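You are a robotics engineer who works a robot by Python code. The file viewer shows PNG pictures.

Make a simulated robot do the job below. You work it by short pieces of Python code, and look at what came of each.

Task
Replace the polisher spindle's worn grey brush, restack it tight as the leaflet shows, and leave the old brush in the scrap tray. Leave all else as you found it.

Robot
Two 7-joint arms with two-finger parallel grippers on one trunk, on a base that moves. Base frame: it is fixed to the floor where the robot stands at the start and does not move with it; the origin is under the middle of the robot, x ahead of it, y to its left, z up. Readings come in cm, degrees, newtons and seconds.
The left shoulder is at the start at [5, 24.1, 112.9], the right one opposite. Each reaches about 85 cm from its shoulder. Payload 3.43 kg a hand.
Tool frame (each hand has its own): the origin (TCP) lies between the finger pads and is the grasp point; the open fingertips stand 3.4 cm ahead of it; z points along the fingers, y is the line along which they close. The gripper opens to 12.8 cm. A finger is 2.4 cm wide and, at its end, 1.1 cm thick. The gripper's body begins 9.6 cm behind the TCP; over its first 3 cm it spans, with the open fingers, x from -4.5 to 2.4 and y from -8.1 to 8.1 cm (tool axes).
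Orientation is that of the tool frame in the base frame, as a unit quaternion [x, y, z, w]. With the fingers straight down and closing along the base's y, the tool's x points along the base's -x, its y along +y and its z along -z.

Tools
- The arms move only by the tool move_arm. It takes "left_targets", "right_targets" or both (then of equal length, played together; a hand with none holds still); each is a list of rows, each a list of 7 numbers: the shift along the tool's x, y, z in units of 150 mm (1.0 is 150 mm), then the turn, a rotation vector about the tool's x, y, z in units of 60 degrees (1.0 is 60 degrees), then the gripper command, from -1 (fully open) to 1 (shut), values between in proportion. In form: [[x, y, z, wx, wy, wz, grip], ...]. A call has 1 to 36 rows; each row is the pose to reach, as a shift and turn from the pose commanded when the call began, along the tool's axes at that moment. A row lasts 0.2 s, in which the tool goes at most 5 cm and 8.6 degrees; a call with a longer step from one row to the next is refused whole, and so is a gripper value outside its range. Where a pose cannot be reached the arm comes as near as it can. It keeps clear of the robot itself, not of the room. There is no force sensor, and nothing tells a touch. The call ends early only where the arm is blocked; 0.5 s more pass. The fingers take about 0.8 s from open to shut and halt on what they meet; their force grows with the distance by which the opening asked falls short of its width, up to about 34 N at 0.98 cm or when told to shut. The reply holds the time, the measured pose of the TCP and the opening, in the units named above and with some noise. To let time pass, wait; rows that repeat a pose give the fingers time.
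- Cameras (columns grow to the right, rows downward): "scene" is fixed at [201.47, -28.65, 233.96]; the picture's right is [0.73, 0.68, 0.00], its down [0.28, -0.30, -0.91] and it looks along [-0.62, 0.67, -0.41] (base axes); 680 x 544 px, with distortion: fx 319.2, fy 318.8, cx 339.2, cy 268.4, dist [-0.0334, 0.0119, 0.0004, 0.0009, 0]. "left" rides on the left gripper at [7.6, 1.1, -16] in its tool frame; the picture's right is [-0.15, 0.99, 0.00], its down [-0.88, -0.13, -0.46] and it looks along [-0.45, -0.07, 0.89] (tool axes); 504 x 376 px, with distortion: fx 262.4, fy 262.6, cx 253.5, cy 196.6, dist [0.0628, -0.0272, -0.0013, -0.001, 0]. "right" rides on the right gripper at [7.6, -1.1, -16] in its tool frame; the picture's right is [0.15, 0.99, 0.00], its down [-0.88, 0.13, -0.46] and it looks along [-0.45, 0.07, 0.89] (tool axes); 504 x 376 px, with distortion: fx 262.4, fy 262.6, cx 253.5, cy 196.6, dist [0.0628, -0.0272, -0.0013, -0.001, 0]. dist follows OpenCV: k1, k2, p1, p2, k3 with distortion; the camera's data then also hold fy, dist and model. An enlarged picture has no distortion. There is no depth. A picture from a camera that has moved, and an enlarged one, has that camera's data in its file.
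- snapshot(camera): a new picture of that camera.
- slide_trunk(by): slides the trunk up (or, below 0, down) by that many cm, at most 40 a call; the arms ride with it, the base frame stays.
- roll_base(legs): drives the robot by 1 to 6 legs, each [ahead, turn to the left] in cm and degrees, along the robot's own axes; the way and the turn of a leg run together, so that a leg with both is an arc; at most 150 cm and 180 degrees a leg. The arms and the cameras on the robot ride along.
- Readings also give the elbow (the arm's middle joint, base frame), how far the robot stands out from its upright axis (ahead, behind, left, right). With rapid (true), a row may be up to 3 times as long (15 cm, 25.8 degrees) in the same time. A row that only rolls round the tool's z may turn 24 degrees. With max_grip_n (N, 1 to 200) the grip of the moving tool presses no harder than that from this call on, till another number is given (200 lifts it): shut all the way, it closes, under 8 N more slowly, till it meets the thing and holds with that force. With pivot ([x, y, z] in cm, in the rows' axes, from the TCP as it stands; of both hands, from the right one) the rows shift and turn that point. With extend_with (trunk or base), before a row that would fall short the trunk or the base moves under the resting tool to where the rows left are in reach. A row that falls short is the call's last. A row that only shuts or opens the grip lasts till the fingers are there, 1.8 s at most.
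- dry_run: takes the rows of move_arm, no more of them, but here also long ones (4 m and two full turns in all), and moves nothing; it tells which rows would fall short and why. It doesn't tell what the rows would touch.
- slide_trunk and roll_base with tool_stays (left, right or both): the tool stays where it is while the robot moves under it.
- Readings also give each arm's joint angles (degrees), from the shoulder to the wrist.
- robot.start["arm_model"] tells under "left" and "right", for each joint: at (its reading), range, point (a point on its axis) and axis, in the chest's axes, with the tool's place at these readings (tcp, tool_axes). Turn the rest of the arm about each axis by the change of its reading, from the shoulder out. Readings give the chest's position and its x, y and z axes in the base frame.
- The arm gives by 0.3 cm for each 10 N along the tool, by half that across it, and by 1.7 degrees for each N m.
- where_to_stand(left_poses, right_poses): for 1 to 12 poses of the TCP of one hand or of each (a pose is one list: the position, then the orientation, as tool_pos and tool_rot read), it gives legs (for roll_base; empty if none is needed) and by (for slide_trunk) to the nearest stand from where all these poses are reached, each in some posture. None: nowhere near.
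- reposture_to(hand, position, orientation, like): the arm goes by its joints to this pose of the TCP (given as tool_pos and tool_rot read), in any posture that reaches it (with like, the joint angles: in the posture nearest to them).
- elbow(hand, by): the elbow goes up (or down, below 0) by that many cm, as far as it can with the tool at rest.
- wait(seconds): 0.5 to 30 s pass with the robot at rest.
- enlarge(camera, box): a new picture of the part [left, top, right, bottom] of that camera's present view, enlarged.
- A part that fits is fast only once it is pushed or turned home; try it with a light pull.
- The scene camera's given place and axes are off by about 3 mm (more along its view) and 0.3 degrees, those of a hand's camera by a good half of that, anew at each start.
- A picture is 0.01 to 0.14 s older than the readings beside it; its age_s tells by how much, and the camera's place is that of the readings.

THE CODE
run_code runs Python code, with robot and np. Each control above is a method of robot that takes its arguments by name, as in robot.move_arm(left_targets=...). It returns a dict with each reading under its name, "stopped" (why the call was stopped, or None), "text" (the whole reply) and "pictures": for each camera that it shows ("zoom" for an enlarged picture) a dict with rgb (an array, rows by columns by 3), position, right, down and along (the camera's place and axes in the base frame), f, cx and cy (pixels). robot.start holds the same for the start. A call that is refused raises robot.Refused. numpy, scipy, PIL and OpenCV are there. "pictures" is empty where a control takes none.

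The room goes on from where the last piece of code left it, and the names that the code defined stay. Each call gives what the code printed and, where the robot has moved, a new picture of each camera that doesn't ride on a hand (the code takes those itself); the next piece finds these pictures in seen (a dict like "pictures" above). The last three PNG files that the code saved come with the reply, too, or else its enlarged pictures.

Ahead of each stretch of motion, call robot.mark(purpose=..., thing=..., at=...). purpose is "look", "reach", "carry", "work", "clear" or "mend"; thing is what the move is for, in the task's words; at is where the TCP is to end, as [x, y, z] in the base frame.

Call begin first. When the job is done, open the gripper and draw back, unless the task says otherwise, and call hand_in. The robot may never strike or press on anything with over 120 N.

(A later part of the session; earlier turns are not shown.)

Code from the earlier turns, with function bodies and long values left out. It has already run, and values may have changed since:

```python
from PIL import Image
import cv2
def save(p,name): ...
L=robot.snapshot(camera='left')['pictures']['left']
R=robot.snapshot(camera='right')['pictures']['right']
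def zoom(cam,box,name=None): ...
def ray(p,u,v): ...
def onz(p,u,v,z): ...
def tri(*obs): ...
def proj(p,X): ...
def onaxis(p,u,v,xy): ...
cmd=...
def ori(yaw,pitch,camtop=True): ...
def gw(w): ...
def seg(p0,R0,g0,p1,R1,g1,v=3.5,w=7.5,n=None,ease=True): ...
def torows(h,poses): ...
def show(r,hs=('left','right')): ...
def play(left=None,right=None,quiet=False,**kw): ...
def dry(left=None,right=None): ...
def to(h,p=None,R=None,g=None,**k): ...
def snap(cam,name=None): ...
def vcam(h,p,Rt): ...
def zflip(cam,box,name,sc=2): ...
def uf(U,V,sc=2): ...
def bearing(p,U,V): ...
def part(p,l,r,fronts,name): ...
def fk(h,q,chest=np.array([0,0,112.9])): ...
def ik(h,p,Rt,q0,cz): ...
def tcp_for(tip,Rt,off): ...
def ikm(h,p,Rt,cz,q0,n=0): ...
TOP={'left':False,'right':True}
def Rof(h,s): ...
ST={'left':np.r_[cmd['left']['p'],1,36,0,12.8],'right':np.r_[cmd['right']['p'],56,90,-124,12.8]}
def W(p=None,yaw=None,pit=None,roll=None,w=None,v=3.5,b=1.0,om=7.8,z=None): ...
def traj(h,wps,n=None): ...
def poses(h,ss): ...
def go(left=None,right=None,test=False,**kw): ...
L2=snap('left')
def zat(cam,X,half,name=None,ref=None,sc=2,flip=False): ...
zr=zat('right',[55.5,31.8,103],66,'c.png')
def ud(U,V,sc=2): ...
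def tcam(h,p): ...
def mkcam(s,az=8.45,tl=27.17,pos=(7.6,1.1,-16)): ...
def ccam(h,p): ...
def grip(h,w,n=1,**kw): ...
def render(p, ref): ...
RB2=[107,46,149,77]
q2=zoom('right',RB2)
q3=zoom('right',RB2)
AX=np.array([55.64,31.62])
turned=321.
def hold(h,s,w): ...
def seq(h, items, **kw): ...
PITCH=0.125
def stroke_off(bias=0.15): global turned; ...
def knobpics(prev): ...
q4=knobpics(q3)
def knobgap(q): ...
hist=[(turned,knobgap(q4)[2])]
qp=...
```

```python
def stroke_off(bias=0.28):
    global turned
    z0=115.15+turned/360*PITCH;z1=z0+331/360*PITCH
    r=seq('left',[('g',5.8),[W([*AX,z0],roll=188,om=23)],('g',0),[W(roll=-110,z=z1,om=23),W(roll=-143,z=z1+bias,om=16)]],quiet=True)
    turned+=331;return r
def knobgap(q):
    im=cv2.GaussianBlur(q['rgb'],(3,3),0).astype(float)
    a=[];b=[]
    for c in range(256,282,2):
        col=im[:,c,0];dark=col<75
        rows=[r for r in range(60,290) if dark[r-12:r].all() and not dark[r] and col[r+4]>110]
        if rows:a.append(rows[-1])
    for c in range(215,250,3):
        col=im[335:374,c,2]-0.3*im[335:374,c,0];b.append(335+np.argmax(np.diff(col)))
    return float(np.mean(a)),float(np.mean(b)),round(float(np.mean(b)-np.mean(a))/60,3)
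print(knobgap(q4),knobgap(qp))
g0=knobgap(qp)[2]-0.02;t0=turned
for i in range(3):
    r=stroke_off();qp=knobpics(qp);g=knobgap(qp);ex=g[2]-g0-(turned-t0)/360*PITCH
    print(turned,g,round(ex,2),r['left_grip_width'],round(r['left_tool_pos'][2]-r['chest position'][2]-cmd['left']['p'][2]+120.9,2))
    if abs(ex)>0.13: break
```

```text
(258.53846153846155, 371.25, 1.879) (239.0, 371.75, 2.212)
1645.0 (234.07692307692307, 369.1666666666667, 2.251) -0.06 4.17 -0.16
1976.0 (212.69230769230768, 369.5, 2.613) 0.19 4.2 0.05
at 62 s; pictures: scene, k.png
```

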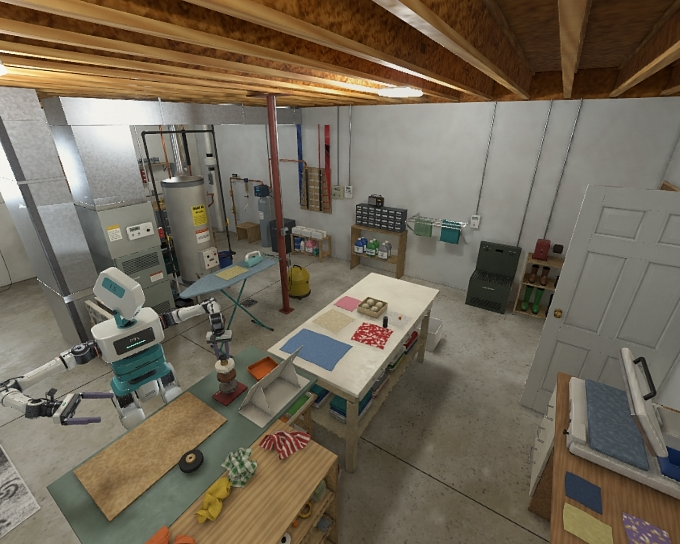

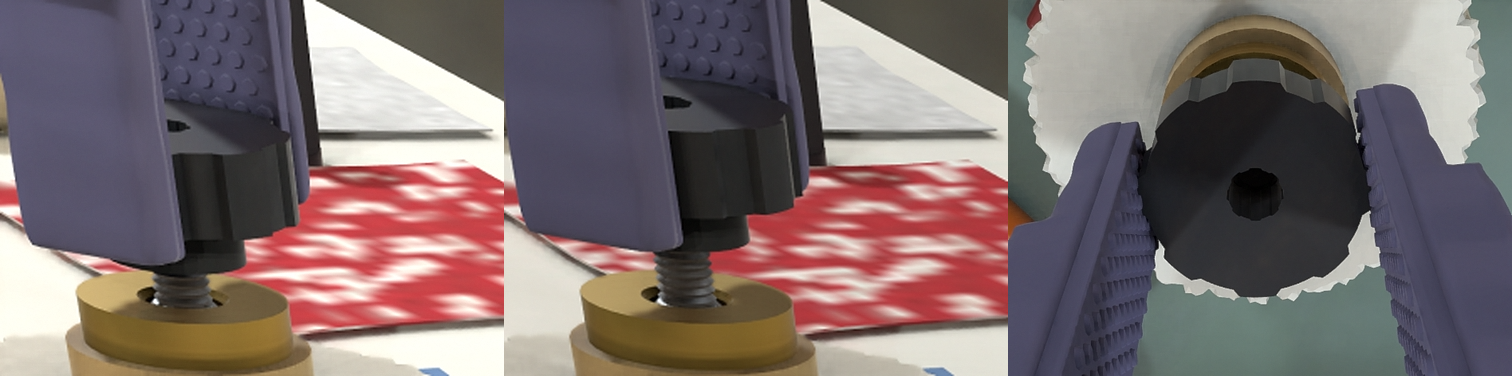

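```python
def ortho(p,z,x0,x1,y0,y1,res=0.1):
    xs=np.arange(x0,x1,res);ys=np.arange(y0,y1,res);X,Y=np.meshgrid(xs,ys,indexing='ij')
    uv=proj(p,np.c_[X.ravel(),Y.ravel(),np.full(X.size,z)]).reshape(*X.shape,2).astype('f4')
    return cv2.remap(p['rgb'],uv[...,0],uv[...,1],cv2.INTER_CUBIC)[::-1,::-1]
def hp(im,s1=2,s2=15):
    g=im.astype('f4').mean(2);return cv2.GaussianBlur(g,(0,0),s1)-cv2.GaussianBlur(g,(0,0),s2)
def sweep(p1,p2,box,zs,res=0.1,m=8):
    out=[]
    for z in zs:
        a=hp(ortho(p1,z,*box,res));b=hp(ortho(p2,z,*box,res))
        cc=cv2.matchTemplate(a,b[m:-m,m:-m],cv2.TM_CCOEFF_NORMED);i,j=np.unravel_index(cc.argmax(),cc.shape)
        out.append((round(z,2),round(float(cc[m,m]),2),round(float(cc.max()),2),round(-(i-m)*res,2),round(-(j-m)*res,2)))
    return out
zs_=zoom('scene',[130,380,240,468])
for n,(a,b) in dict(L2R=(L2,R),L2scene=(L2,zs_),Rscene=(R,zs_),LL2=(L,L2)).items():
    print(n,sweep(a,b,(44,54,0,12) if n!='LL2' else (42,50,6,13),np.arange(85.8,87.3,0.2)))
Image.fromarray(np.hstack([ortho(p,86.5,30,90,-20,45) for p in (L2,zs_)])).save('a.png')
```

```text
L2R [(np.float64(85.8), -0.16, 0.47, np.float64(-0.8), np.float64(-0.8)), (np.float64(86.0), -0.13, 0.66, np.float64(-0.8), np.float64(-0.8)), (np.float64(86.2), -0.06, 0.79, np.float64(-0.8), np.float64(-0.8)), (np.float64(86.4), 0.05, 0.86, np.float64(-0.6), np.float64(-0.8)), (np.float64(86.6), 0.21, 0.9, np.float64(-0.4), np.float64(-0.8)), (np.float64(86.8), 0.39, 0.91, np.float64(-0.2), np.float64(-0.7)), (np.float64(87.0), 0.56, 0.91, np.float64(0.0), np.float64(-0.6)), (np.float64(87.2), 0.65, 0.92, np.float64(0.2), np.float64(-0.4))]
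L2scene [(np.float64(85.8), -0.03, 0.8, np.float64(0.8), np.float64(-0.8)), (np.float64(86.0), 0.02, 0.93, np.float64(0.8), np.float64(-0.8)), (np.float64(86.2), 0.14, 0.96, np.float64(0.8), np.float64(-0.7)), (np.float64(86.4), 0.33, 0.97, np.float64(0.6), np.float64(-0.5)), (np.float64(86.6), 0.56, 0.97, np.float64(0.5), np.float64(-0.4)), (np.float64(86.8), 0.78, 0.98, np.float64(0.3), np.float64(-0.2)), (np.float64(87.0), 0.93, 0.98, np.float64(0.2), np.float64(-0.1)), (np.float64(87.2), 0.97, 0.98, np.float64(0.0), np.float64(0.1))]
Rscene [(np.float64(85.8), -0.12, 0.13, np.float64(-0.8), np.float64(0.3)), (np.float64(86.0), -0.21, 0.05, np.float64(-0.8), np.float64(0.5)), (np.float64(86.2), -0.25, 0.26, np.float64(0.8), np.float64(0.5)), (np.float64(86.4), -0.2, 0.65, np.float64(0.8), np.float64(0.5)), (np.float64(86.6), 0.02, 0.88, np.float64(0.8), np.float64(0.5)), (np.float64(86.8), 0.34, 0.9, np.float64(0.5), np.float64(0.5)), (np.float64(87.0), 0.58, 0.92, np.float64(0.2), np.float64(0.5)), (np.float64(87.2), 0.58, 0.93, np.float64(-0.2), np.float64(0.5))]
LL2 [(np.float64(85.8), 0.11, 0.84, np.float64(0.8), np.float64(-0.4)), (np.float64(86.0), 0.19, 0.92, np.float64(0.8), np.float64(-0.3)), (np.float64(86.2), 0.32, 0.93, np.float64(0.7), np.float64(-0.2)), (np.float64(86.4), 0.5, 0.94, np.float64(0.6), np.float64(-0.2)), (np.float64(86.6), 0.68, 0.94, np.float64(0.4), np.float64(-0.1)), (np.float64(86.8), 0.84, 0.95, np.float64(0.3), np.float64(0.0)), (np.float64(87.0), 0.93, 0.96, np.float64(0.1), np.float64(0.1)), (np.float64(87.2), 0.93, 0.97, np.float64(0.0), np.float64(0.2))]
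at 62 s; pictures: a.png
```

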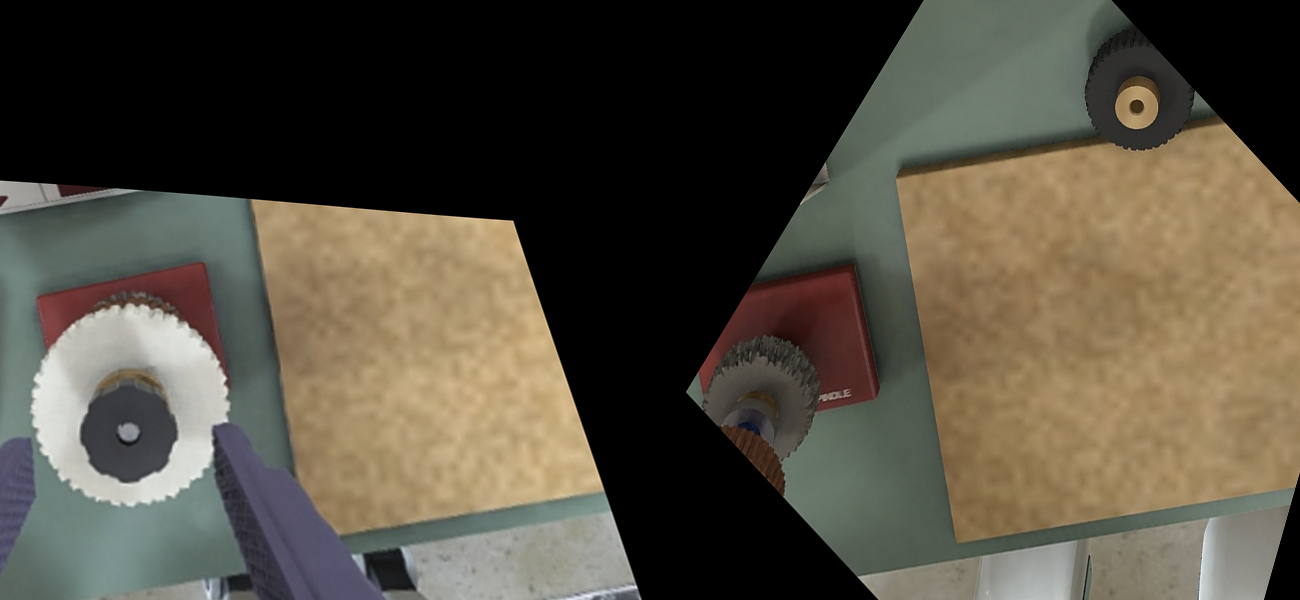

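```python
M0=np.array([36.9,14.0]);MU=np.array([.987,.162]);MV=np.array([.162,-.987])
def mat(u,v): return M0+u*MU+v*MV
SPOT=dict(knob=mat(5,4.5),brass=mat(11,4.5),spacer9=mat(16.5,4.5),flange8=mat(22.5,4.5),white=mat(7.5,16),brown=mat(19.5,16),flange6=mat(30,4.5),spacer5=mat(30,12.5),flange4=mat(30,20.5))
kin=zoom('left',[190,130,320,227])
La=ccam('left',snap('left'))
d=SPOT['knob']-AX;d/=np.linalg.norm(d)
robot.mark(purpose='carry',thing='spindle knob',at=[*SPOT['knob'],91.0])
go([W(z=118.0,v=1.0,b=0.5),W(z=120.2,v=2.0,b=0.6),W([*(AX+10*d),120],roll=-100,om=20,b=1.5),W([*SPOT['knob'],104],roll=-10,om=20,b=2),W(z=93.2,roll=0)])
Lb=ccam('left',snap('left','a.png'))
tipR=zoom('right',[107,40,149,71],'b.png')
for n,(a,b) in dict(L2=(ccam_L2:=L2,Lb),L=(L,Lb),R=(R,Lb),S=(zs_,Lb)).items():
    print(n,[tuple(map(float,x)) for x in sweep(a,b,(37.5,40.5+0,0,13) if 0 else (38,50,-3,5),np.arange(86.6,87.7,0.2))])
```

```text
Traceback (most recent call last):
  File "code27", line 9, in <module>
    go([W(z=118.0,v=1.0,b=0.5),W(z=120.2,v=2.0,b=0.6),W([*(AX+10*d),120],roll=-100,om=20,b=1.5),W([*SPOT['knob'],104],roll=-10,om=20,b=2),W(z=93.2,roll=0)])
    ~~^^^^^^^^^^^^^^^^^^^^^^^^^^^^^^^^^^^^^^^^^^^^^^^^^^^^^^^^^^^^^^^^^^^^^^^^^^^^^^^^^^^^^^^^^^^^^^^^^^^^^^^^^^^^^^^^^^^^^^^^^^^^^^^^^^^^^^^^^^^^^^^^^^^^^^
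  File "code16", line 34, in go
    try: r=play(**{h:poses(h,t) for h,t in TT.items()},**kw)
           ~~~~^^^^^^^^^^^^^^^^^^^^^^^^^^^^^^^^^^^^^^^^^^^^^
  File "code6", line 40, in play
    r=robot.move_arm(**a,**kw); S['last']=r
Refused: row 5 steps farther than a row can; nothing moved
at 62 s; pictures: scene, 086_zoom.png
```

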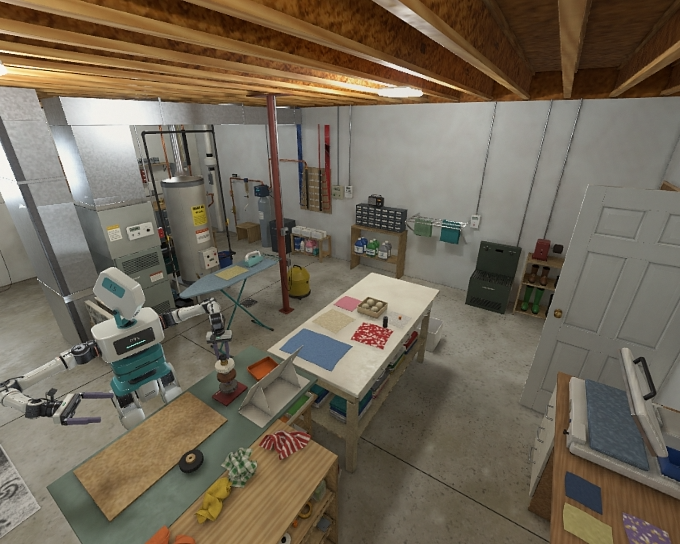

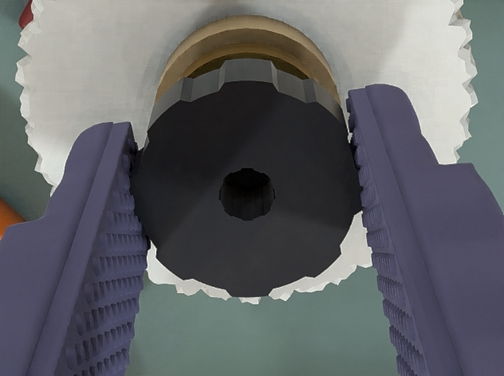

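```python
ST['left']=np.r_[cmd['left']['p'],0,90,-143,0]
print((Rof('left',ST['left']).inv()*cmd['left']['R']).magnitude(),ST['left'])
def go(left=None,right=None,test=False,**kw):
    D={h:w for h,w in(('left',left),('right',right)) if w}
    TT={h:traj(h,w) for h,w in D.items()}
    if test: print({h:len(t) for h,t in TT.items()}); return dry(**{h:poses(h,t) for h,t in TT.items()})
    try: r=play(**{h:poses(h,t) for h,t in TT.items()},**kw)
    except RuntimeError:
        for h in TT: ST[h]=TT[h][-1].copy()
        raise
    for h in TT: ST[h]=TT[h][-1].copy()
    return r
go([W(z=118.0,v=1.0,b=0.5),W(z=120.2,v=2.0,b=0.6),W([*(AX+10*d),120],roll=-118,b=1.5),W([*SPOT['knob'],104],roll=-65,b=2),W(z=93.2,roll=-40)])
Lb=ccam('left',snap('left','a.png'))
tipR=zoom('right',[107,40,149,71],'b.png')
for n,(a,b) in dict(L2=(L2,Lb),R=(R,Lb),S=(zs_,Lb)).items():
    print(n,[tuple(map(float,x)) for x in sweep(a,b,(39,48,-2,5),np.arange(86.6,87.7,0.2))])
```

```text
0.0 [  55.64         31.62        116.11611111    0.           90.
 -143.            0.        ]
t 65.7 stopped None chest z 120.71
  left [42.61, 10.43, 93.05] err [ 0.05  0.06 -0.15] [ 0.1  0.  -0. ] w 4.2 q [99.5, 29.2, -109.0, 105.2, 94.5, -74.2, 113.9] elb [32.71, 37.7, 124.66]
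L2 [(86.6, 0.67, 0.83, -0.3, -0.2), (86.8, 0.78, 0.83, -0.2, -0.1), (87.0, 0.83, 0.83, 0.0, 0.0), (87.2, 0.8, 0.83, 0.1, 0.1), (87.4, 0.69, 0.83, 0.3, 0.1), (87.6, 0.52, 0.83, 0.4, 0.2)]
R [(86.6, 0.35, 0.78, 0.1, 0.6), (86.8, 0.39, 0.77, 0.0, 0.6), (87.0, 0.44, 0.77, 0.0, 0.5), (87.2, 0.48, 0.76, -0.1, 0.5), (87.4, 0.52, 0.75, -0.1, 0.4), (87.6, 0.55, 0.74, -0.1, 0.4)]
S [(86.6, 0.34, 0.85, -0.7, 0.2), (86.8, 0.61, 0.85, -0.4, 0.1), (87.0, 0.82, 0.85, -0.2, 0.1), (87.2, 0.83, 0.85, 0.1, 0.0), (87.4, 0.61, 0.85, 0.4, -0.1), (87.6, 0.29, 0.84, 0.7, -0.2)]
at 66 s; pictures: scene, a.png, b.png
```

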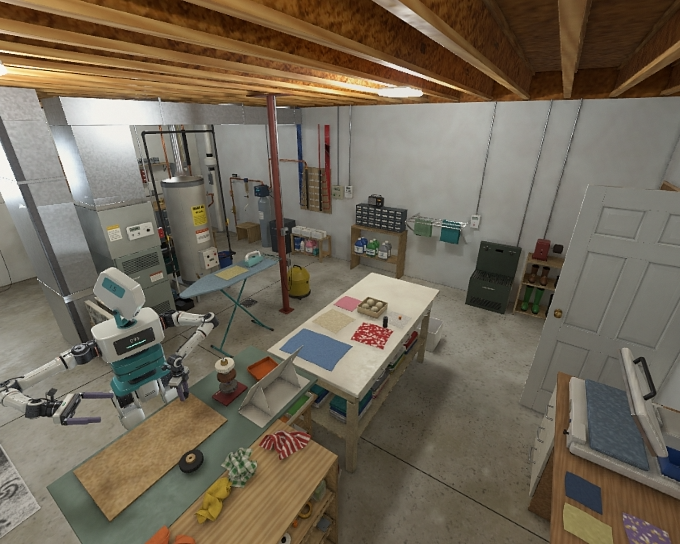

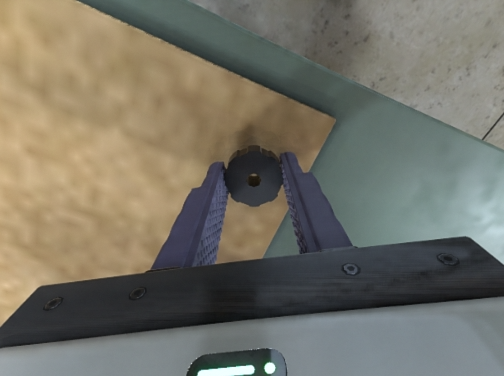

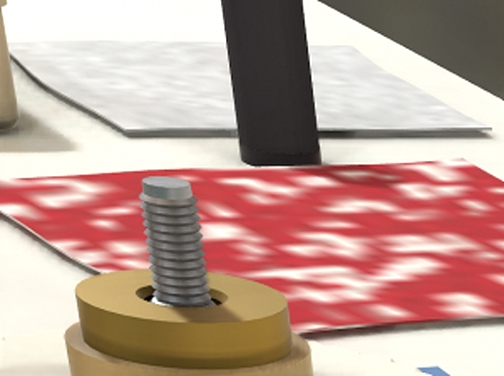

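```python
KB=[190,130,320,227]
go([W(z=90.92,v=1.0)])
a1=zoom('left',KB);f1=snap('left')
robot.mark(purpose='clear',thing='spindle knob',at=[*SPOT['knob'],90.92])
grip('left',6.0)
a2=zoom('left',KB);f2=snap('left')
Image.fromarray(np.hstack([a1['rgb'],a2['rgb']])).save('a.png')
def flow(f1,f2,boxes):
    for (x,y) in boxes:
        a=hp(f1['rgb'],1,8)[y-30:y+30,x-30:x+30];b=hp(f2['rgb'],1,8)[y-30:y+30,x-30:x+30]
        Wm=np.eye(2,3,dtype='f4');cc,Wm=cv2.findTransformECC(a,b,Wm,cv2.MOTION_TRANSLATION);print((x,y),Wm[:,2].round(2),round(cc,2))
flow(f1,f2,[(40,50),(40,200),(130,100),(330,110)])
```

```text
t 66.7 stopped None chest z 120.72
  left [42.54, 10.33, 90.97] err [-0.02 -0.04  0.05] [ 0.1  0.  -0. ] w 4.2 q [97.2, 28.7, -110.0, 104.5, 92.1, -72.6, 114.4] elb [32.97, 37.51, 123.76]
t 67.6 stopped None chest z 120.71
  left [42.57, 10.34, 90.88] err [ 0.01 -0.03 -0.04] [ 0.1  0.  -0. ] w 5.98 q [97.1, 28.7, -110.1, 104.6, 91.9, -72.5, 114.5] elb [33.08, 37.45, 123.61]
(40, 50) [-1.25  0.29] 0.95
(40, 200) [-0.99  0.64] 1.0
(130, 100) [-0.53 -0.21] 0.92
(330, 110) [0.68 0.41] 0.96
at 68 s; pictures: scene, a.png
```

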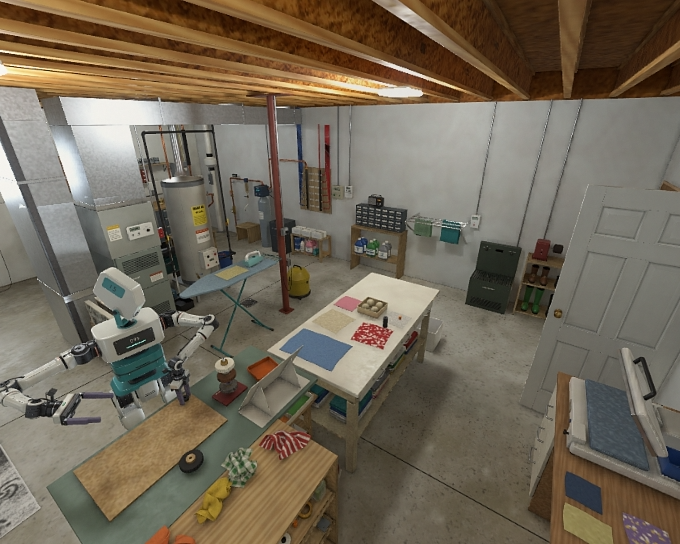

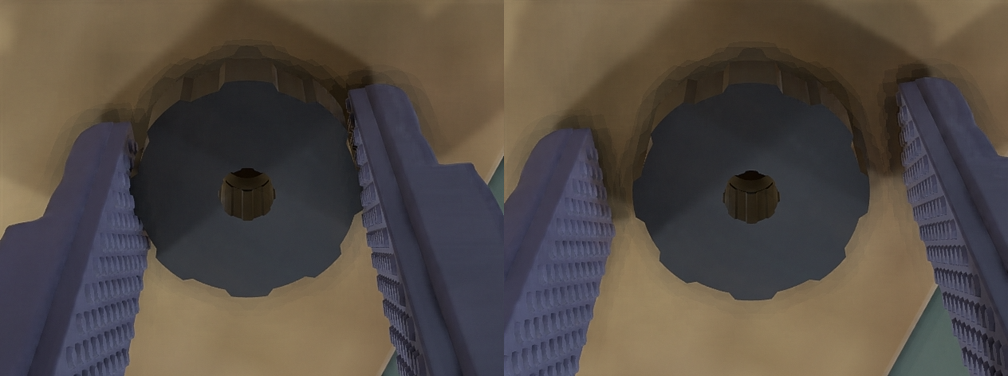

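```python
MATZ=87.1
def unit(a): return a/np.linalg.norm(a)
robot.mark(purpose='reach',thing='brass washer',at=[*AX,114.1])
d=unit(SPOT['knob']-AX)
go([W(z=95,v=2.5),W([*(AX+9*d),118.5],roll=-5,b=1.5),W([*AX,118.8],roll=0,w=5.4,b=1.0),W(z=115.6,v=2)])
def pair(name,lb=KB,rb=[100,40,160,85]):
    a=zoom('left',lb);b=zoom('right',rb)
    Image.fromarray(np.hstack([a['rgb'],b['rgb']])).resize((2016,752),Image.LANCZOS).save(name);return a,b
a,b=pair('p1.png')
```

```text
t 71.2 stopped None chest z 120.97
  left [55.53, 31.76, 115.53] err [-0.11  0.14 -0.07] [-0.   0.   0.2] w 5.35 q [113.9, 38.2, -97.9, 62.0, 103.4, -104.9, 24.5] elb [28.39, 41.92, 131.18]
at 71 s; pictures: scene
```

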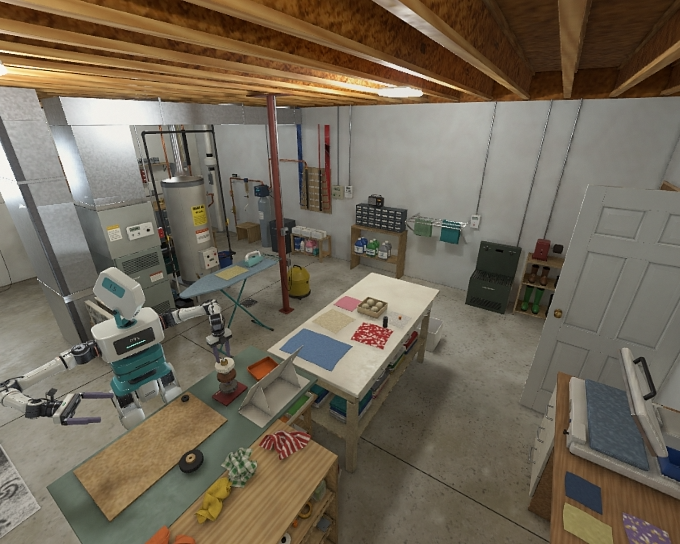

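View /workdir/runs/start0/p1.png

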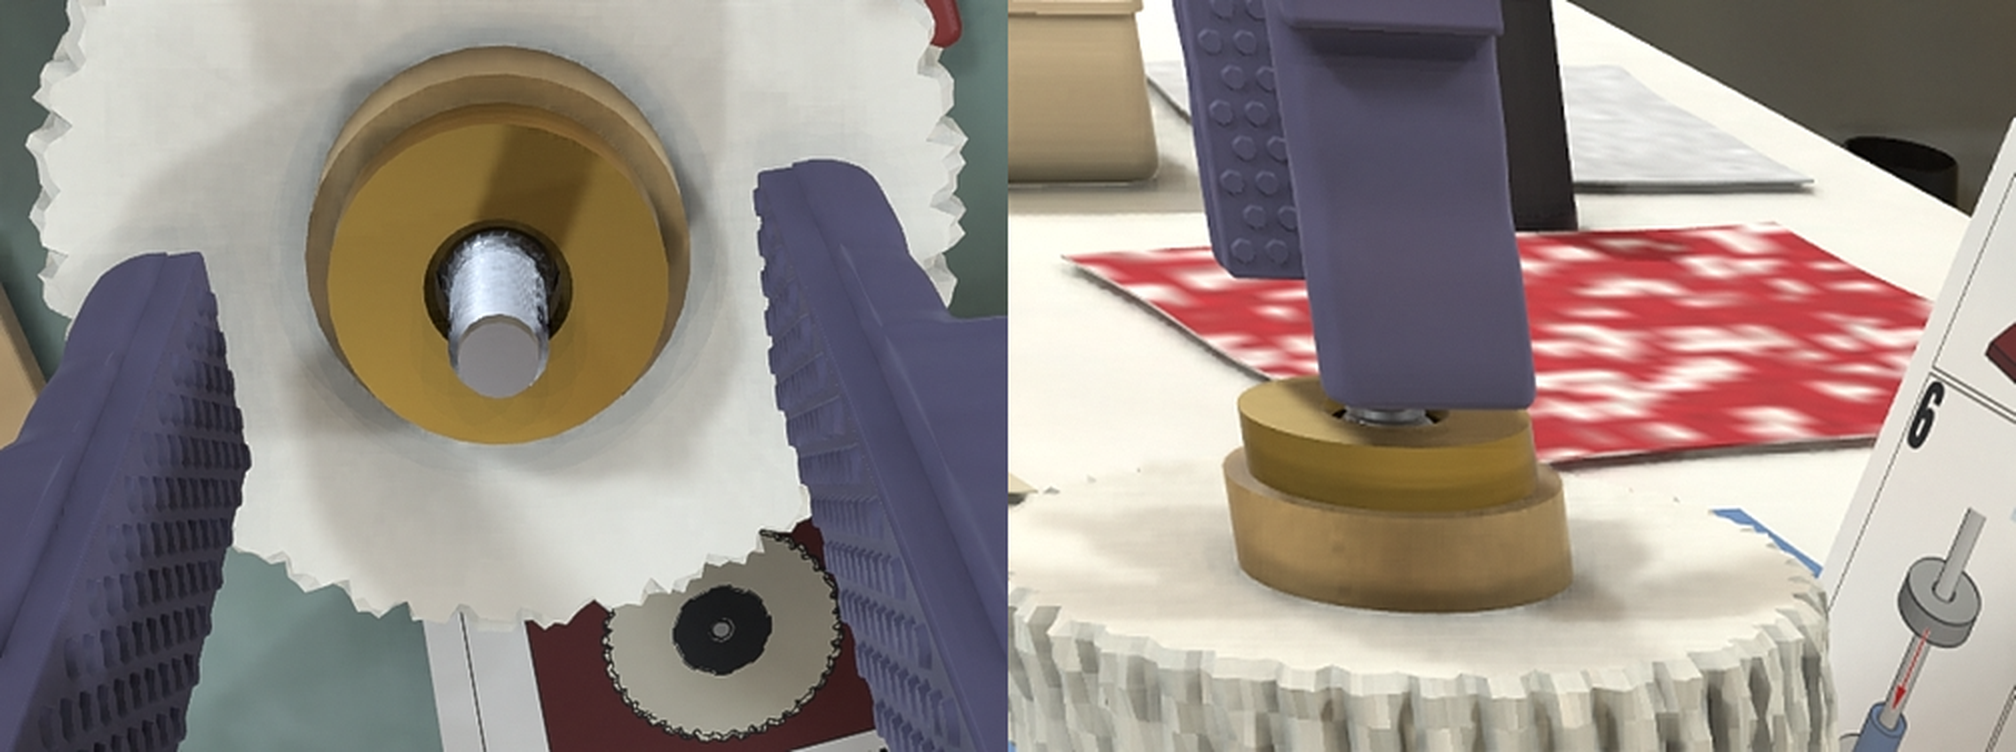

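```python
ac=ccam('left',a);bc=ccam('right',b)
print('tip',onz(ac,*ud(497,357),113.15).round(2),'washer',onz(ac,*ud(498,283),111.25).round(2))
print('washer dia',np.linalg.norm(onz(ac,*ud(328,283),111.25)-onz(ac,*ud(668,283),111.25)),'hole top',np.linalg.norm(onz(ac,*ud(424,283),111.25)-onz(ac,*ud(572,283),111.25)),'thread',np.linalg.norm(onz(ac,*ud(448,350),113.)-onz(ac,*ud(550,350),113.)),'shaft',np.linalg.norm(onz(ac,*ud(437,275),111.)-onz(ac,*ud(560,275),111.)))
def ony(p,u,v,y):
    o,d=ray(p,u,v); return o+d*(y-o[1])/d[1]
print('far finger corner',ony(bc,*ud(1224-1008,275),34.3).round(2),'near finger',ony(bc,*ud(1335-1008,405),28.1).round(2),ony(bc,*ud(1533-1008,408),28.1).round(2))
print('washer top centre',ony(bc,*ud(1385-1008,411),31.62).round(2))
def part2(p,l,r,fronts,name,cv=ud,ax=None):
    ax=AX if ax is None else ax
    def br(U,V):
        o,d=ray(p,*cv(U,V)); return np.arctan2(d[1],d[0])
    b1,b2=br(*l),br(*r); o=p['position']; D=np.linalg.norm(ax-o[:2])
    rad=D*np.sin(abs(b1-b2)/2); bm=(b1+b2)/2; b0=np.arctan2(*(ax-o[:2])[::-1]);zs=[]
    for U,V in fronts:
        o,d=ray(p,*cv(U,V)); n=np.linalg.norm(d[:2]); db=np.arctan2(d[1],d[0])-bm
        t=D*np.cos(db)-np.sqrt(max(rad**2-(D*np.sin(db))**2,0)); zs.append(round(float(o[2]+t*d[2]/n),2))
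    print(name,'dia',round(2*rad,2),'lateral(left+)',round((bm-b0)*D,2),'z',zs)
part2(bc,(1241-1008,425),(1533-1008,445),[(1395-1008,446),(1400-1008,510)],'brass')
part2(bc,(1229-1008,505),(1569-1008,530),[(1400-1008,516),(1415-1008,611)],'white hub')
zrc=ccam('right',zr)
part2(zrc,(402,105),(536,112),[(470,110),(472,138)],'brass')
part2(zrc,(397,143),(552,150),[(475,141),(480,186)],'white hub')
part2(zrc,(284,195),(673,215),[(480,225),(490,302)],'white')
part2(zrc,(456,325),(546,325),[(505,360)],'spacer9')
part2(zrc,(416,358),(595,363),[(508,376),(511,405)],'flange8')
part2(zrc,(441,408),(583,412),[(515,434)],'brown hub')
part2(zrc,(332,440),(693,455),[(520,476),(528,545)],'brown')
part2(zrc,(450,547),(607,547),[(530,568)],'flange6')
part2(zrc,(496,580),(579,580),[(540,607)],'spacer5')
part2(zrc,(457,605),(622,607),[(543,624),(546,649)],'flange4')
part2(zrc,(482,650),(612,652),[(548,674)],'grey hub')
print(ony(bc if 0 else ccam('right',tipR),166,182,31.62))
```

```text
tip [ 55.69  31.63 113.15] washer [ 55.64  31.65 111.25]
washer dia 3.5953045178303635 hole top 1.5650149077614541 thread 1.001763511186635 shaft 1.3141382985006191
far finger corner [ 54.15  34.3  112.24] near finger [ 54.25  28.1  112.23] [ 56.62  28.1  112.21]
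washer top centre [ 55.45  31.62 111.25]
brass dia 3.57 lateral(left+) 0.18 z [111.27, 110.48]
white hub dia 4.2 lateral(left+) 0.17 z [110.49, 109.29]
brass dia 3.59 lateral(left+) 0.22 z [111.3, 110.54]
white hub dia 4.2 lateral(left+) 0.21 z [110.55, 109.31]
white dia 10.69 lateral(left+) 0.18 z [109.2, 107.06]
spacer9 dia 2.59 lateral(left+) 0.2 z [103.9]
flange8 dia 5.18 lateral(left+) 0.19 z [103.88, 102.98]
brown hub dia 4.17 lateral(left+) 0.22 z [101.85]
brown dia 10.67 lateral(left+) 0.22 z [101.85, 99.62]
flange6 dia 4.83 lateral(left+) 0.31 z [97.49]
spacer5 dia 2.58 lateral(left+) 0.21 z [95.56]
flange4 dia 5.16 lateral(left+) 0.23 z [95.58, 94.66]
grey hub dia 4.13 lateral(left+) 0.21 z [93.47]
[ 55.44758271  31.62       113.16806124]
at 71 s; pictures: none, as the robot has not moved
```

```python
AX=np.array([55.66,31.64]);TIP=113.16
# bottom, top, gripped diameter, fingertip height, outer radius
PART=dict(brass=(110.5,111.28,3.59,110.66,1.8),white=(105.92,110.5,4.19,109.48,5.35),spacer9=(103.9,105.92,2.58,104.3,1.3),
 flange8=(102.98,103.9,5.17,103.13,2.6),brown=(98.42,102.98,4.17,102.02,5.35),flange6=(97.52,98.42,5.17,97.66,2.6),
 spacer5=(95.58,97.52,2.58,95.8,1.3),flange4=(94.66,95.58,5.17,94.8,2.6),grey=(90.08,94.66,4.15,93.65,5.35))
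WORD=dict(brass='brass washer',white='white brush',spacer9='upper blue spacer',flange8='steel flange',brown='brown brush',flange6='steel flange',spacer5='lower blue spacer',flange4='steel flange',grey='worn grey brush',knob='spindle knob')
REF={}
def shut(name,h='left',f=25):
    r=grip(h,0,max_grip_n=f,quiet=True);w=r[h+'_grip_width'];print('gripped',name,w)
    assert abs(w-PART[name][2]+0.1)<0.35,'odd width'
def off_top(name):
    bot,top,dia,tz,ro=PART[name];h=tz+3.4-bot;sp=SPOT[name];d=unit(sp-AX)
    shut(name);REF[name]=dict(on=zoom('left',KB))
    robot.mark(purpose='carry',thing=WORD[name],at=[*sp,MATZ+h])
    zc=TIP+h;out=max(9,ro+6.5)
    go([W(z=ST['left'][2]+0.8,v=0.7,b=0.5),W(z=zc+0.7,v=1.6,b=0.4),W(z=zc+3.0,v=1.8,b=0.7),W([*(AX+out*d),zc+2.6],b=1.2),W([*sp,MATZ+h+12],b=1.5),W(z=MATZ+h+1.5,b=0.7),W(z=MATZ+h-0.03,v=0.8)])
    REF[name]['held']=zoom('left',KB)
    robot.mark(purpose='clear',thing=WORD[name],at=[*sp,MATZ+h])
    grip('left',dia+1.8,quiet=True);REF[name]['free']=zoom('left',KB)
    Image.fromarray(np.hstack([REF[name][k]['rgb'] for k in('on','held','free')])).save('part.png')
def to_spindle_top(name):
    bot,top,dia,tz,ro=PART[name];s=ST['left'];d=unit(s[:2]-AX)
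    robot.mark(purpose='reach',thing=WORD[name],at=[*AX,tz+3.4])
    go([W(z=s[2]+4,v=2.5),W([*(AX+9.5*d),118.3],b=1.5),W([*AX,118.8],w=dia+1.8,b=1.0),W(z=tz+3.4+1.2,v=3,b=0.6),W(z=tz+3.4,v=1.0)])
def pair(name,lb=KB,rb=[100,40,160,85]):
    a=zoom('left',lb);b=zoom('right',rb)
    Image.fromarray(np.hstack([a['rgb'],b['rgb']])).resize((1512,564),Image.LANCZOS).save(name);return a,b
go([W([*AX,PART['brass'][3]+3.4],v=1.0)],quiet=True)
off_top('brass')
to_spindle_top('white')
a,b=pair('p1.png')
```

```text
gripped brass 3.44
t 77.6 stopped None chest z 120.74
  left [48.53, 11.41, 90.89] err [0.04 0.07 0.26] [ 0.  -0.1 -0.1] w 3.44 q [93.3, 26.7, -106.2, 90.4, 92.9, -75.3, 62.9] elb [33.24, 36.08, 121.68]
t 82.2 stopped None chest z 120.66
  left [55.8, 31.71, 112.86] err [ 0.14  0.07 -0.02] [-0.   0.2  0.2] w 5.94 q [111.9, 39.5, -99.0, 64.5, 103.2, -102.0, 25.3] elb [28.46, 42.26, 130.11]
at 82 s; pictures: scene, part.png, p1.png
```

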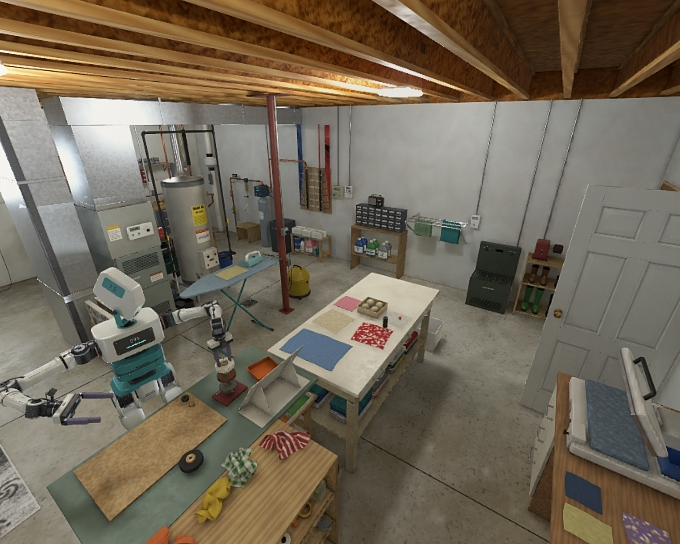

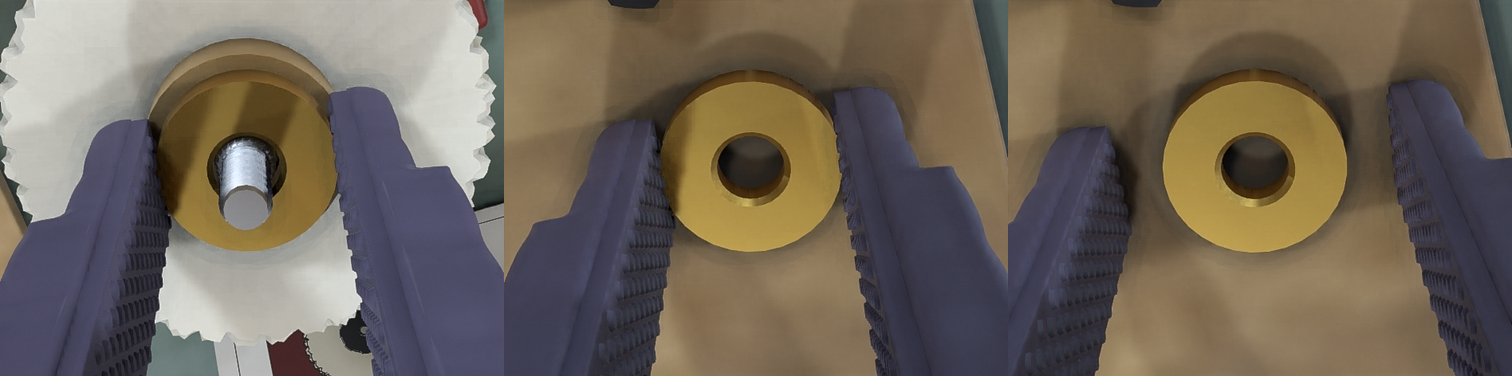

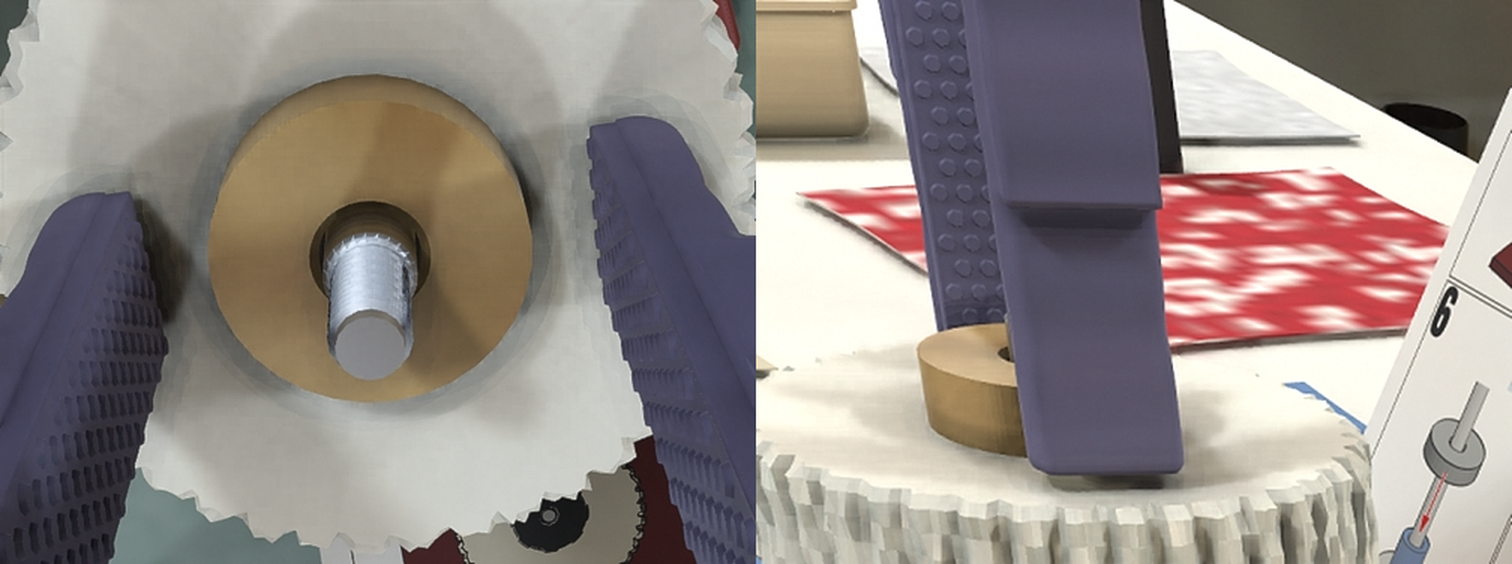

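```python
_go=go
def go(left=None,right=None,test=False,check=True,**kw):
    if test: return _go(left,right,test=True)
    if check:
        D={h:w for h,w in(('left',left),('right',right)) if w};P={h:poses(h,traj(h,w)) for h,w in D.items()}
        n=max(len(x) for x in P.values())
        for h in P:
            P[h]+=[P[h][-1]]*(n-len(P[h]))
            if n>36: P[h]=[P[h][int(round(i))] for i in np.linspace(0,n-1,36)]
        t=robot.dry_run(**{h+'_targets':torows(h,P[h]) for h in P})['text']
        if 'every row is in reach' not in t: print(t); raise ValueError('not in reach')
    return _go(left,right,**kw)
off_top('white')
to_spindle_top('spacer9')
a,b=pair('p1.png',rb=[100,58,160,103])
```

```text
gripped white 4.08
t 88.8 stopped None chest z 120.92
  left [47.01, -0.71, 94.26] err [ 0.12 -0.13  0.23] [-0.   0.2  0.2] w 4.08 q [98.2, 7.3, -106.8, 80.8, 101.0, -76.1, 71.0] elb [36.0, 26.18, 124.72]
t 93.8 stopped None chest z 120.76
  left [55.7, 31.73, 107.67] err [ 0.04  0.09 -0.03] [ 0.2 -0.1 -0.1] w 4.33 q [110.0, 41.6, -104.7, 69.7, 104.2, -94.1, 26.5] elb [28.09, 43.15, 128.48]
at 94 s; pictures: scene, part.png, p1.png
```

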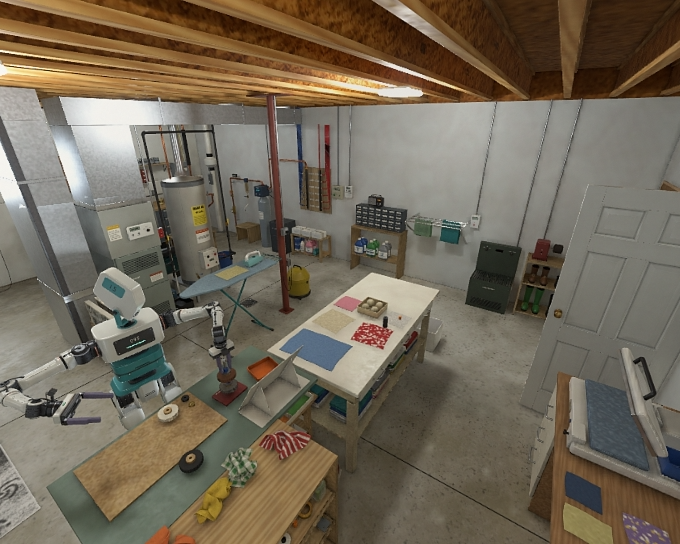

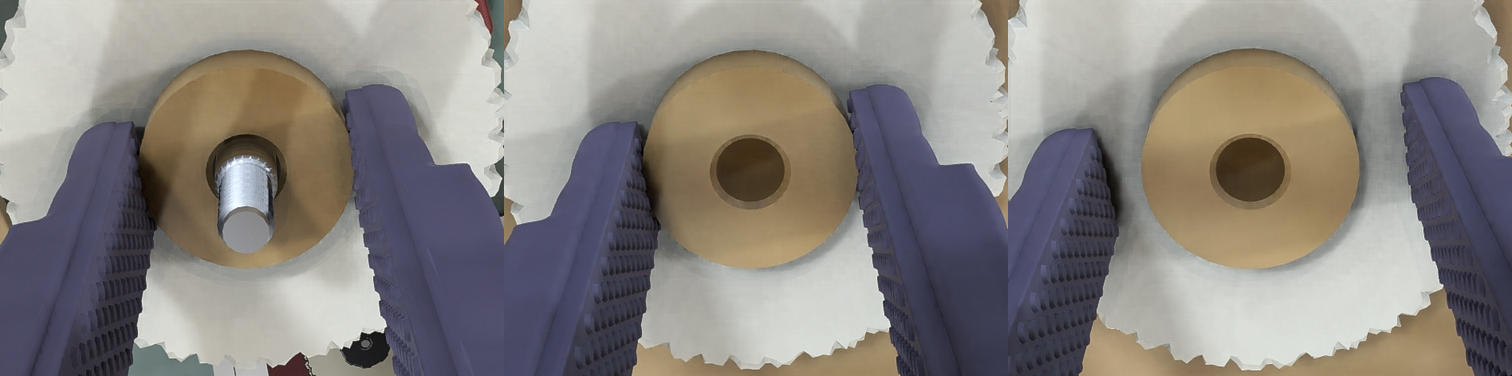

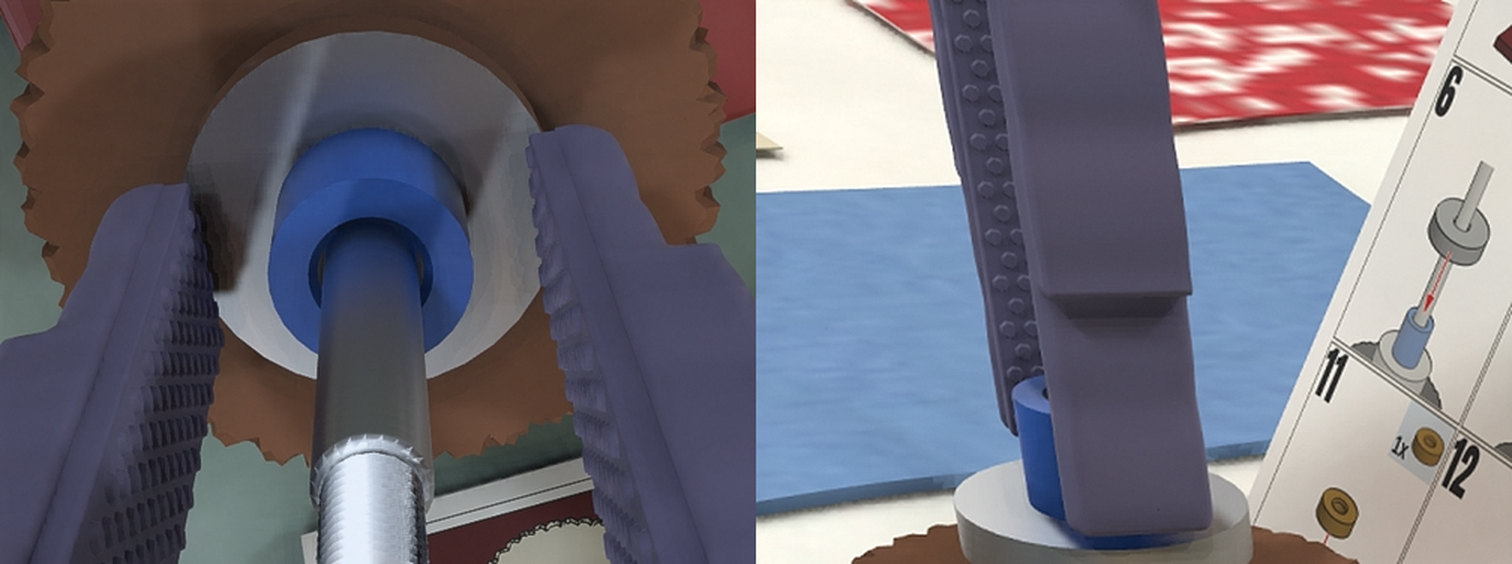

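```python
MATZ=87.18
off_top('spacer9');Image.open('part.png').save('part0.png')
to_spindle_top('flange8')
off_top('flange8')
to_spindle_top('brown')
a,b=pair('p1.png',rb=[100,58,160,103])
```

```text
gripped spacer9 2.45
t 100.0 stopped None chest z 120.71
  left [53.98, 12.22, 91.13] err [ 0.07 -0.01  0.18] [ 0.2 -0.1 -0.1] w 2.45 q [94.6, 21.4, -109.0, 75.0, 98.8, -74.4, 51.5] elb [34.42, 33.75, 122.43]
t 104.9 stopped None chest z 120.77
  left [55.74, 31.67, 106.2] err [ 0.08  0.03 -0.33] [ 0.1 -0.1  0.1] w 6.95 q [108.3, 42.4, -103.9, 70.8, 102.9, -93.0, 27.2] elb [28.17, 43.47, 127.75]
gripped flange8 5.0
t 111.2 stopped None chest z 120.82
  left [60.02, 13.31, 90.61] err [ 0.18  0.11 -0.09] [-0.  -0.1  0.1] w 5.0 q [90.7, 13.9, -106.9, 53.0, 100.7, -77.1, 37.8] elb [35.66, 29.84, 120.87]
t 116.3 stopped None chest z 120.99
  left [55.64, 31.71, 105.32] err [-0.02  0.07 -0.1 ] [0.1 0.1 0. ] w 5.99 q [106.8, 43.1, -103.6, 71.9, 102.0, -92.0, 27.6] elb [28.0, 43.97, 127.64]
at 116 s; pictures: scene, part0.png, part.png, p1.png
```

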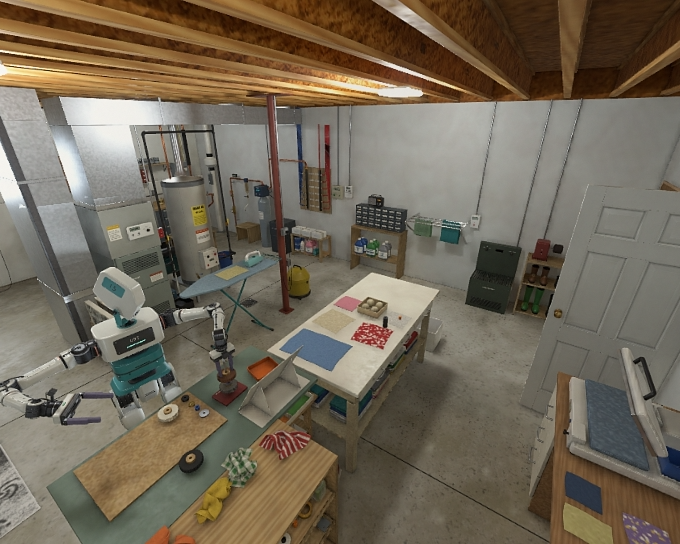

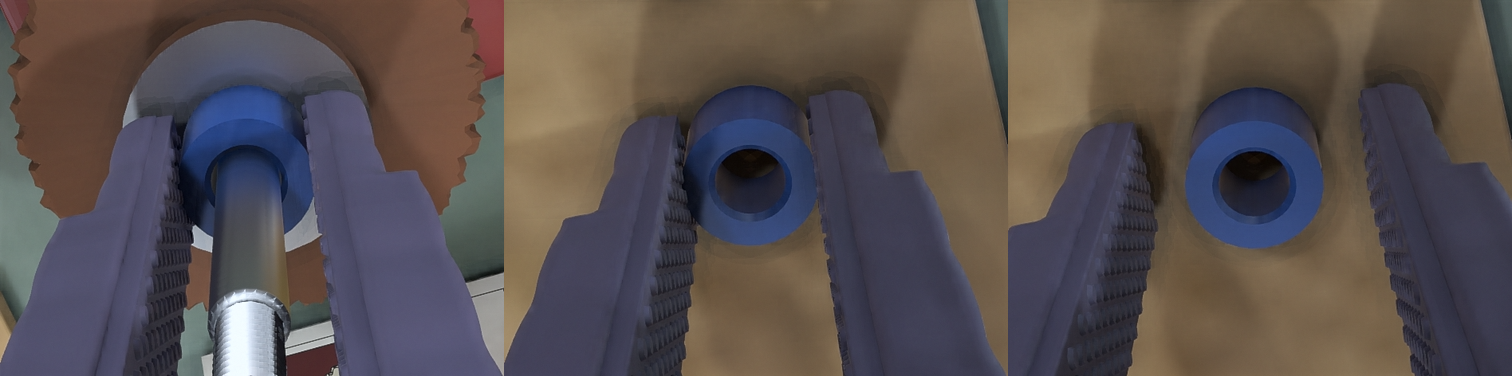

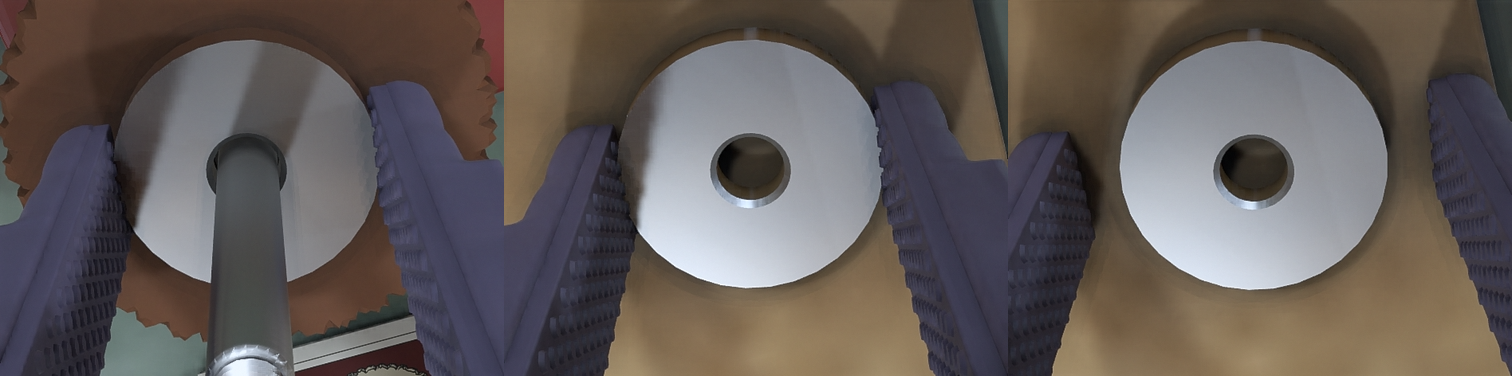

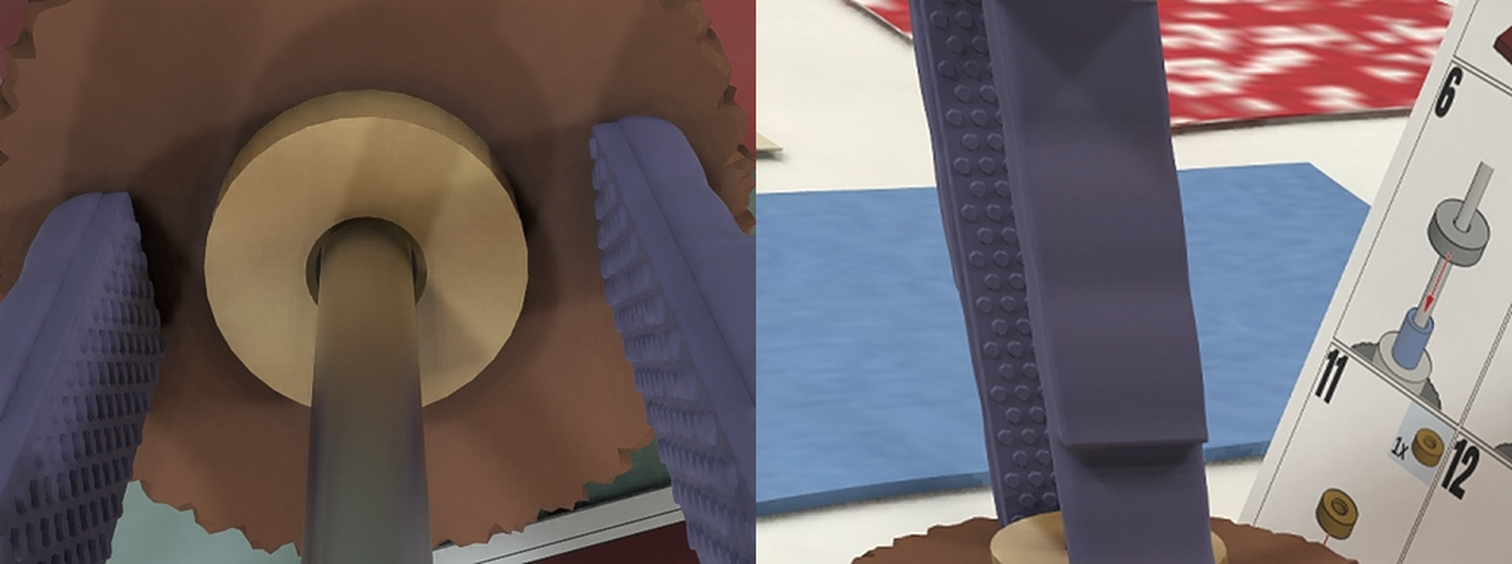

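```python
MATZ=87.2
off_top('brown')
PIT=52
def ptcp(xy,z,yaw=0,pit=PIT,h='left',fwd=0.1):
    Rt=ori(yaw,pit,TOP[h]);sx=-1 if TOP[h] else 1
    c=np.r_[np.array(xy)-fwd*np.array([np.cos(np.radians(yaw)),np.sin(np.radians(yaw))]),z]
    return c-Rt.apply([1.17*sx,0,3.4])
for n in('flange6','flange4'): PART[n]=PART[n][:3]+(PART[n][0]+0.1,)+PART[n][4:]
def to_spindle_slant(name,stop=0.0):
    bot,top,dia,tz,ro=PART[name];s=ST['left'];T=ptcp(AX,tz)
    robot.mark(purpose='reach',thing=WORD[name],at=list(T))
    return [W(z=s[2]+5,v=2.5),W(T+[-7,-6,7.5],pit=PIT,w=dia+1.8,b=1.5),W(T+[-5.5,0,5.5],b=1.0),W(T+[0,0,1.3+stop],v=2,b=0.7),W(T+[0,0,stop],v=1.0)]
go(to_spindle_slant('flange6',0.0)[:-1])
a,b=pair('p1.png',rb=[95,50,185,135])
sc=zoom('scene',[170,300,270,410]);save(sc,'s.png')
```

```text
gripped brown 4.06
t 124.8 stopped None chest z 120.88
  left [58.89, 1.42, 94.17] err [0.15 0.05 0.  ] [0.1 0.  0. ] w 4.06 q [92.9, -3.4, -106.4, 41.1, 104.4, -81.4, 43.0] elb [35.61, 20.2, 121.71]
t 129.5 stopped None chest z 121.03
  left [54.51, 31.78, 102.3] err [ 0.12  0.14 -0.02] [-0.1  0.2  0.2] w 6.92 q [112.9, 66.5, -117.4, 115.7, 63.3, -57.1, 58.9] elb [18.08, 51.94, 125.55]
at 129 s; pictures: scene, part.png, p1.png, s.png
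```

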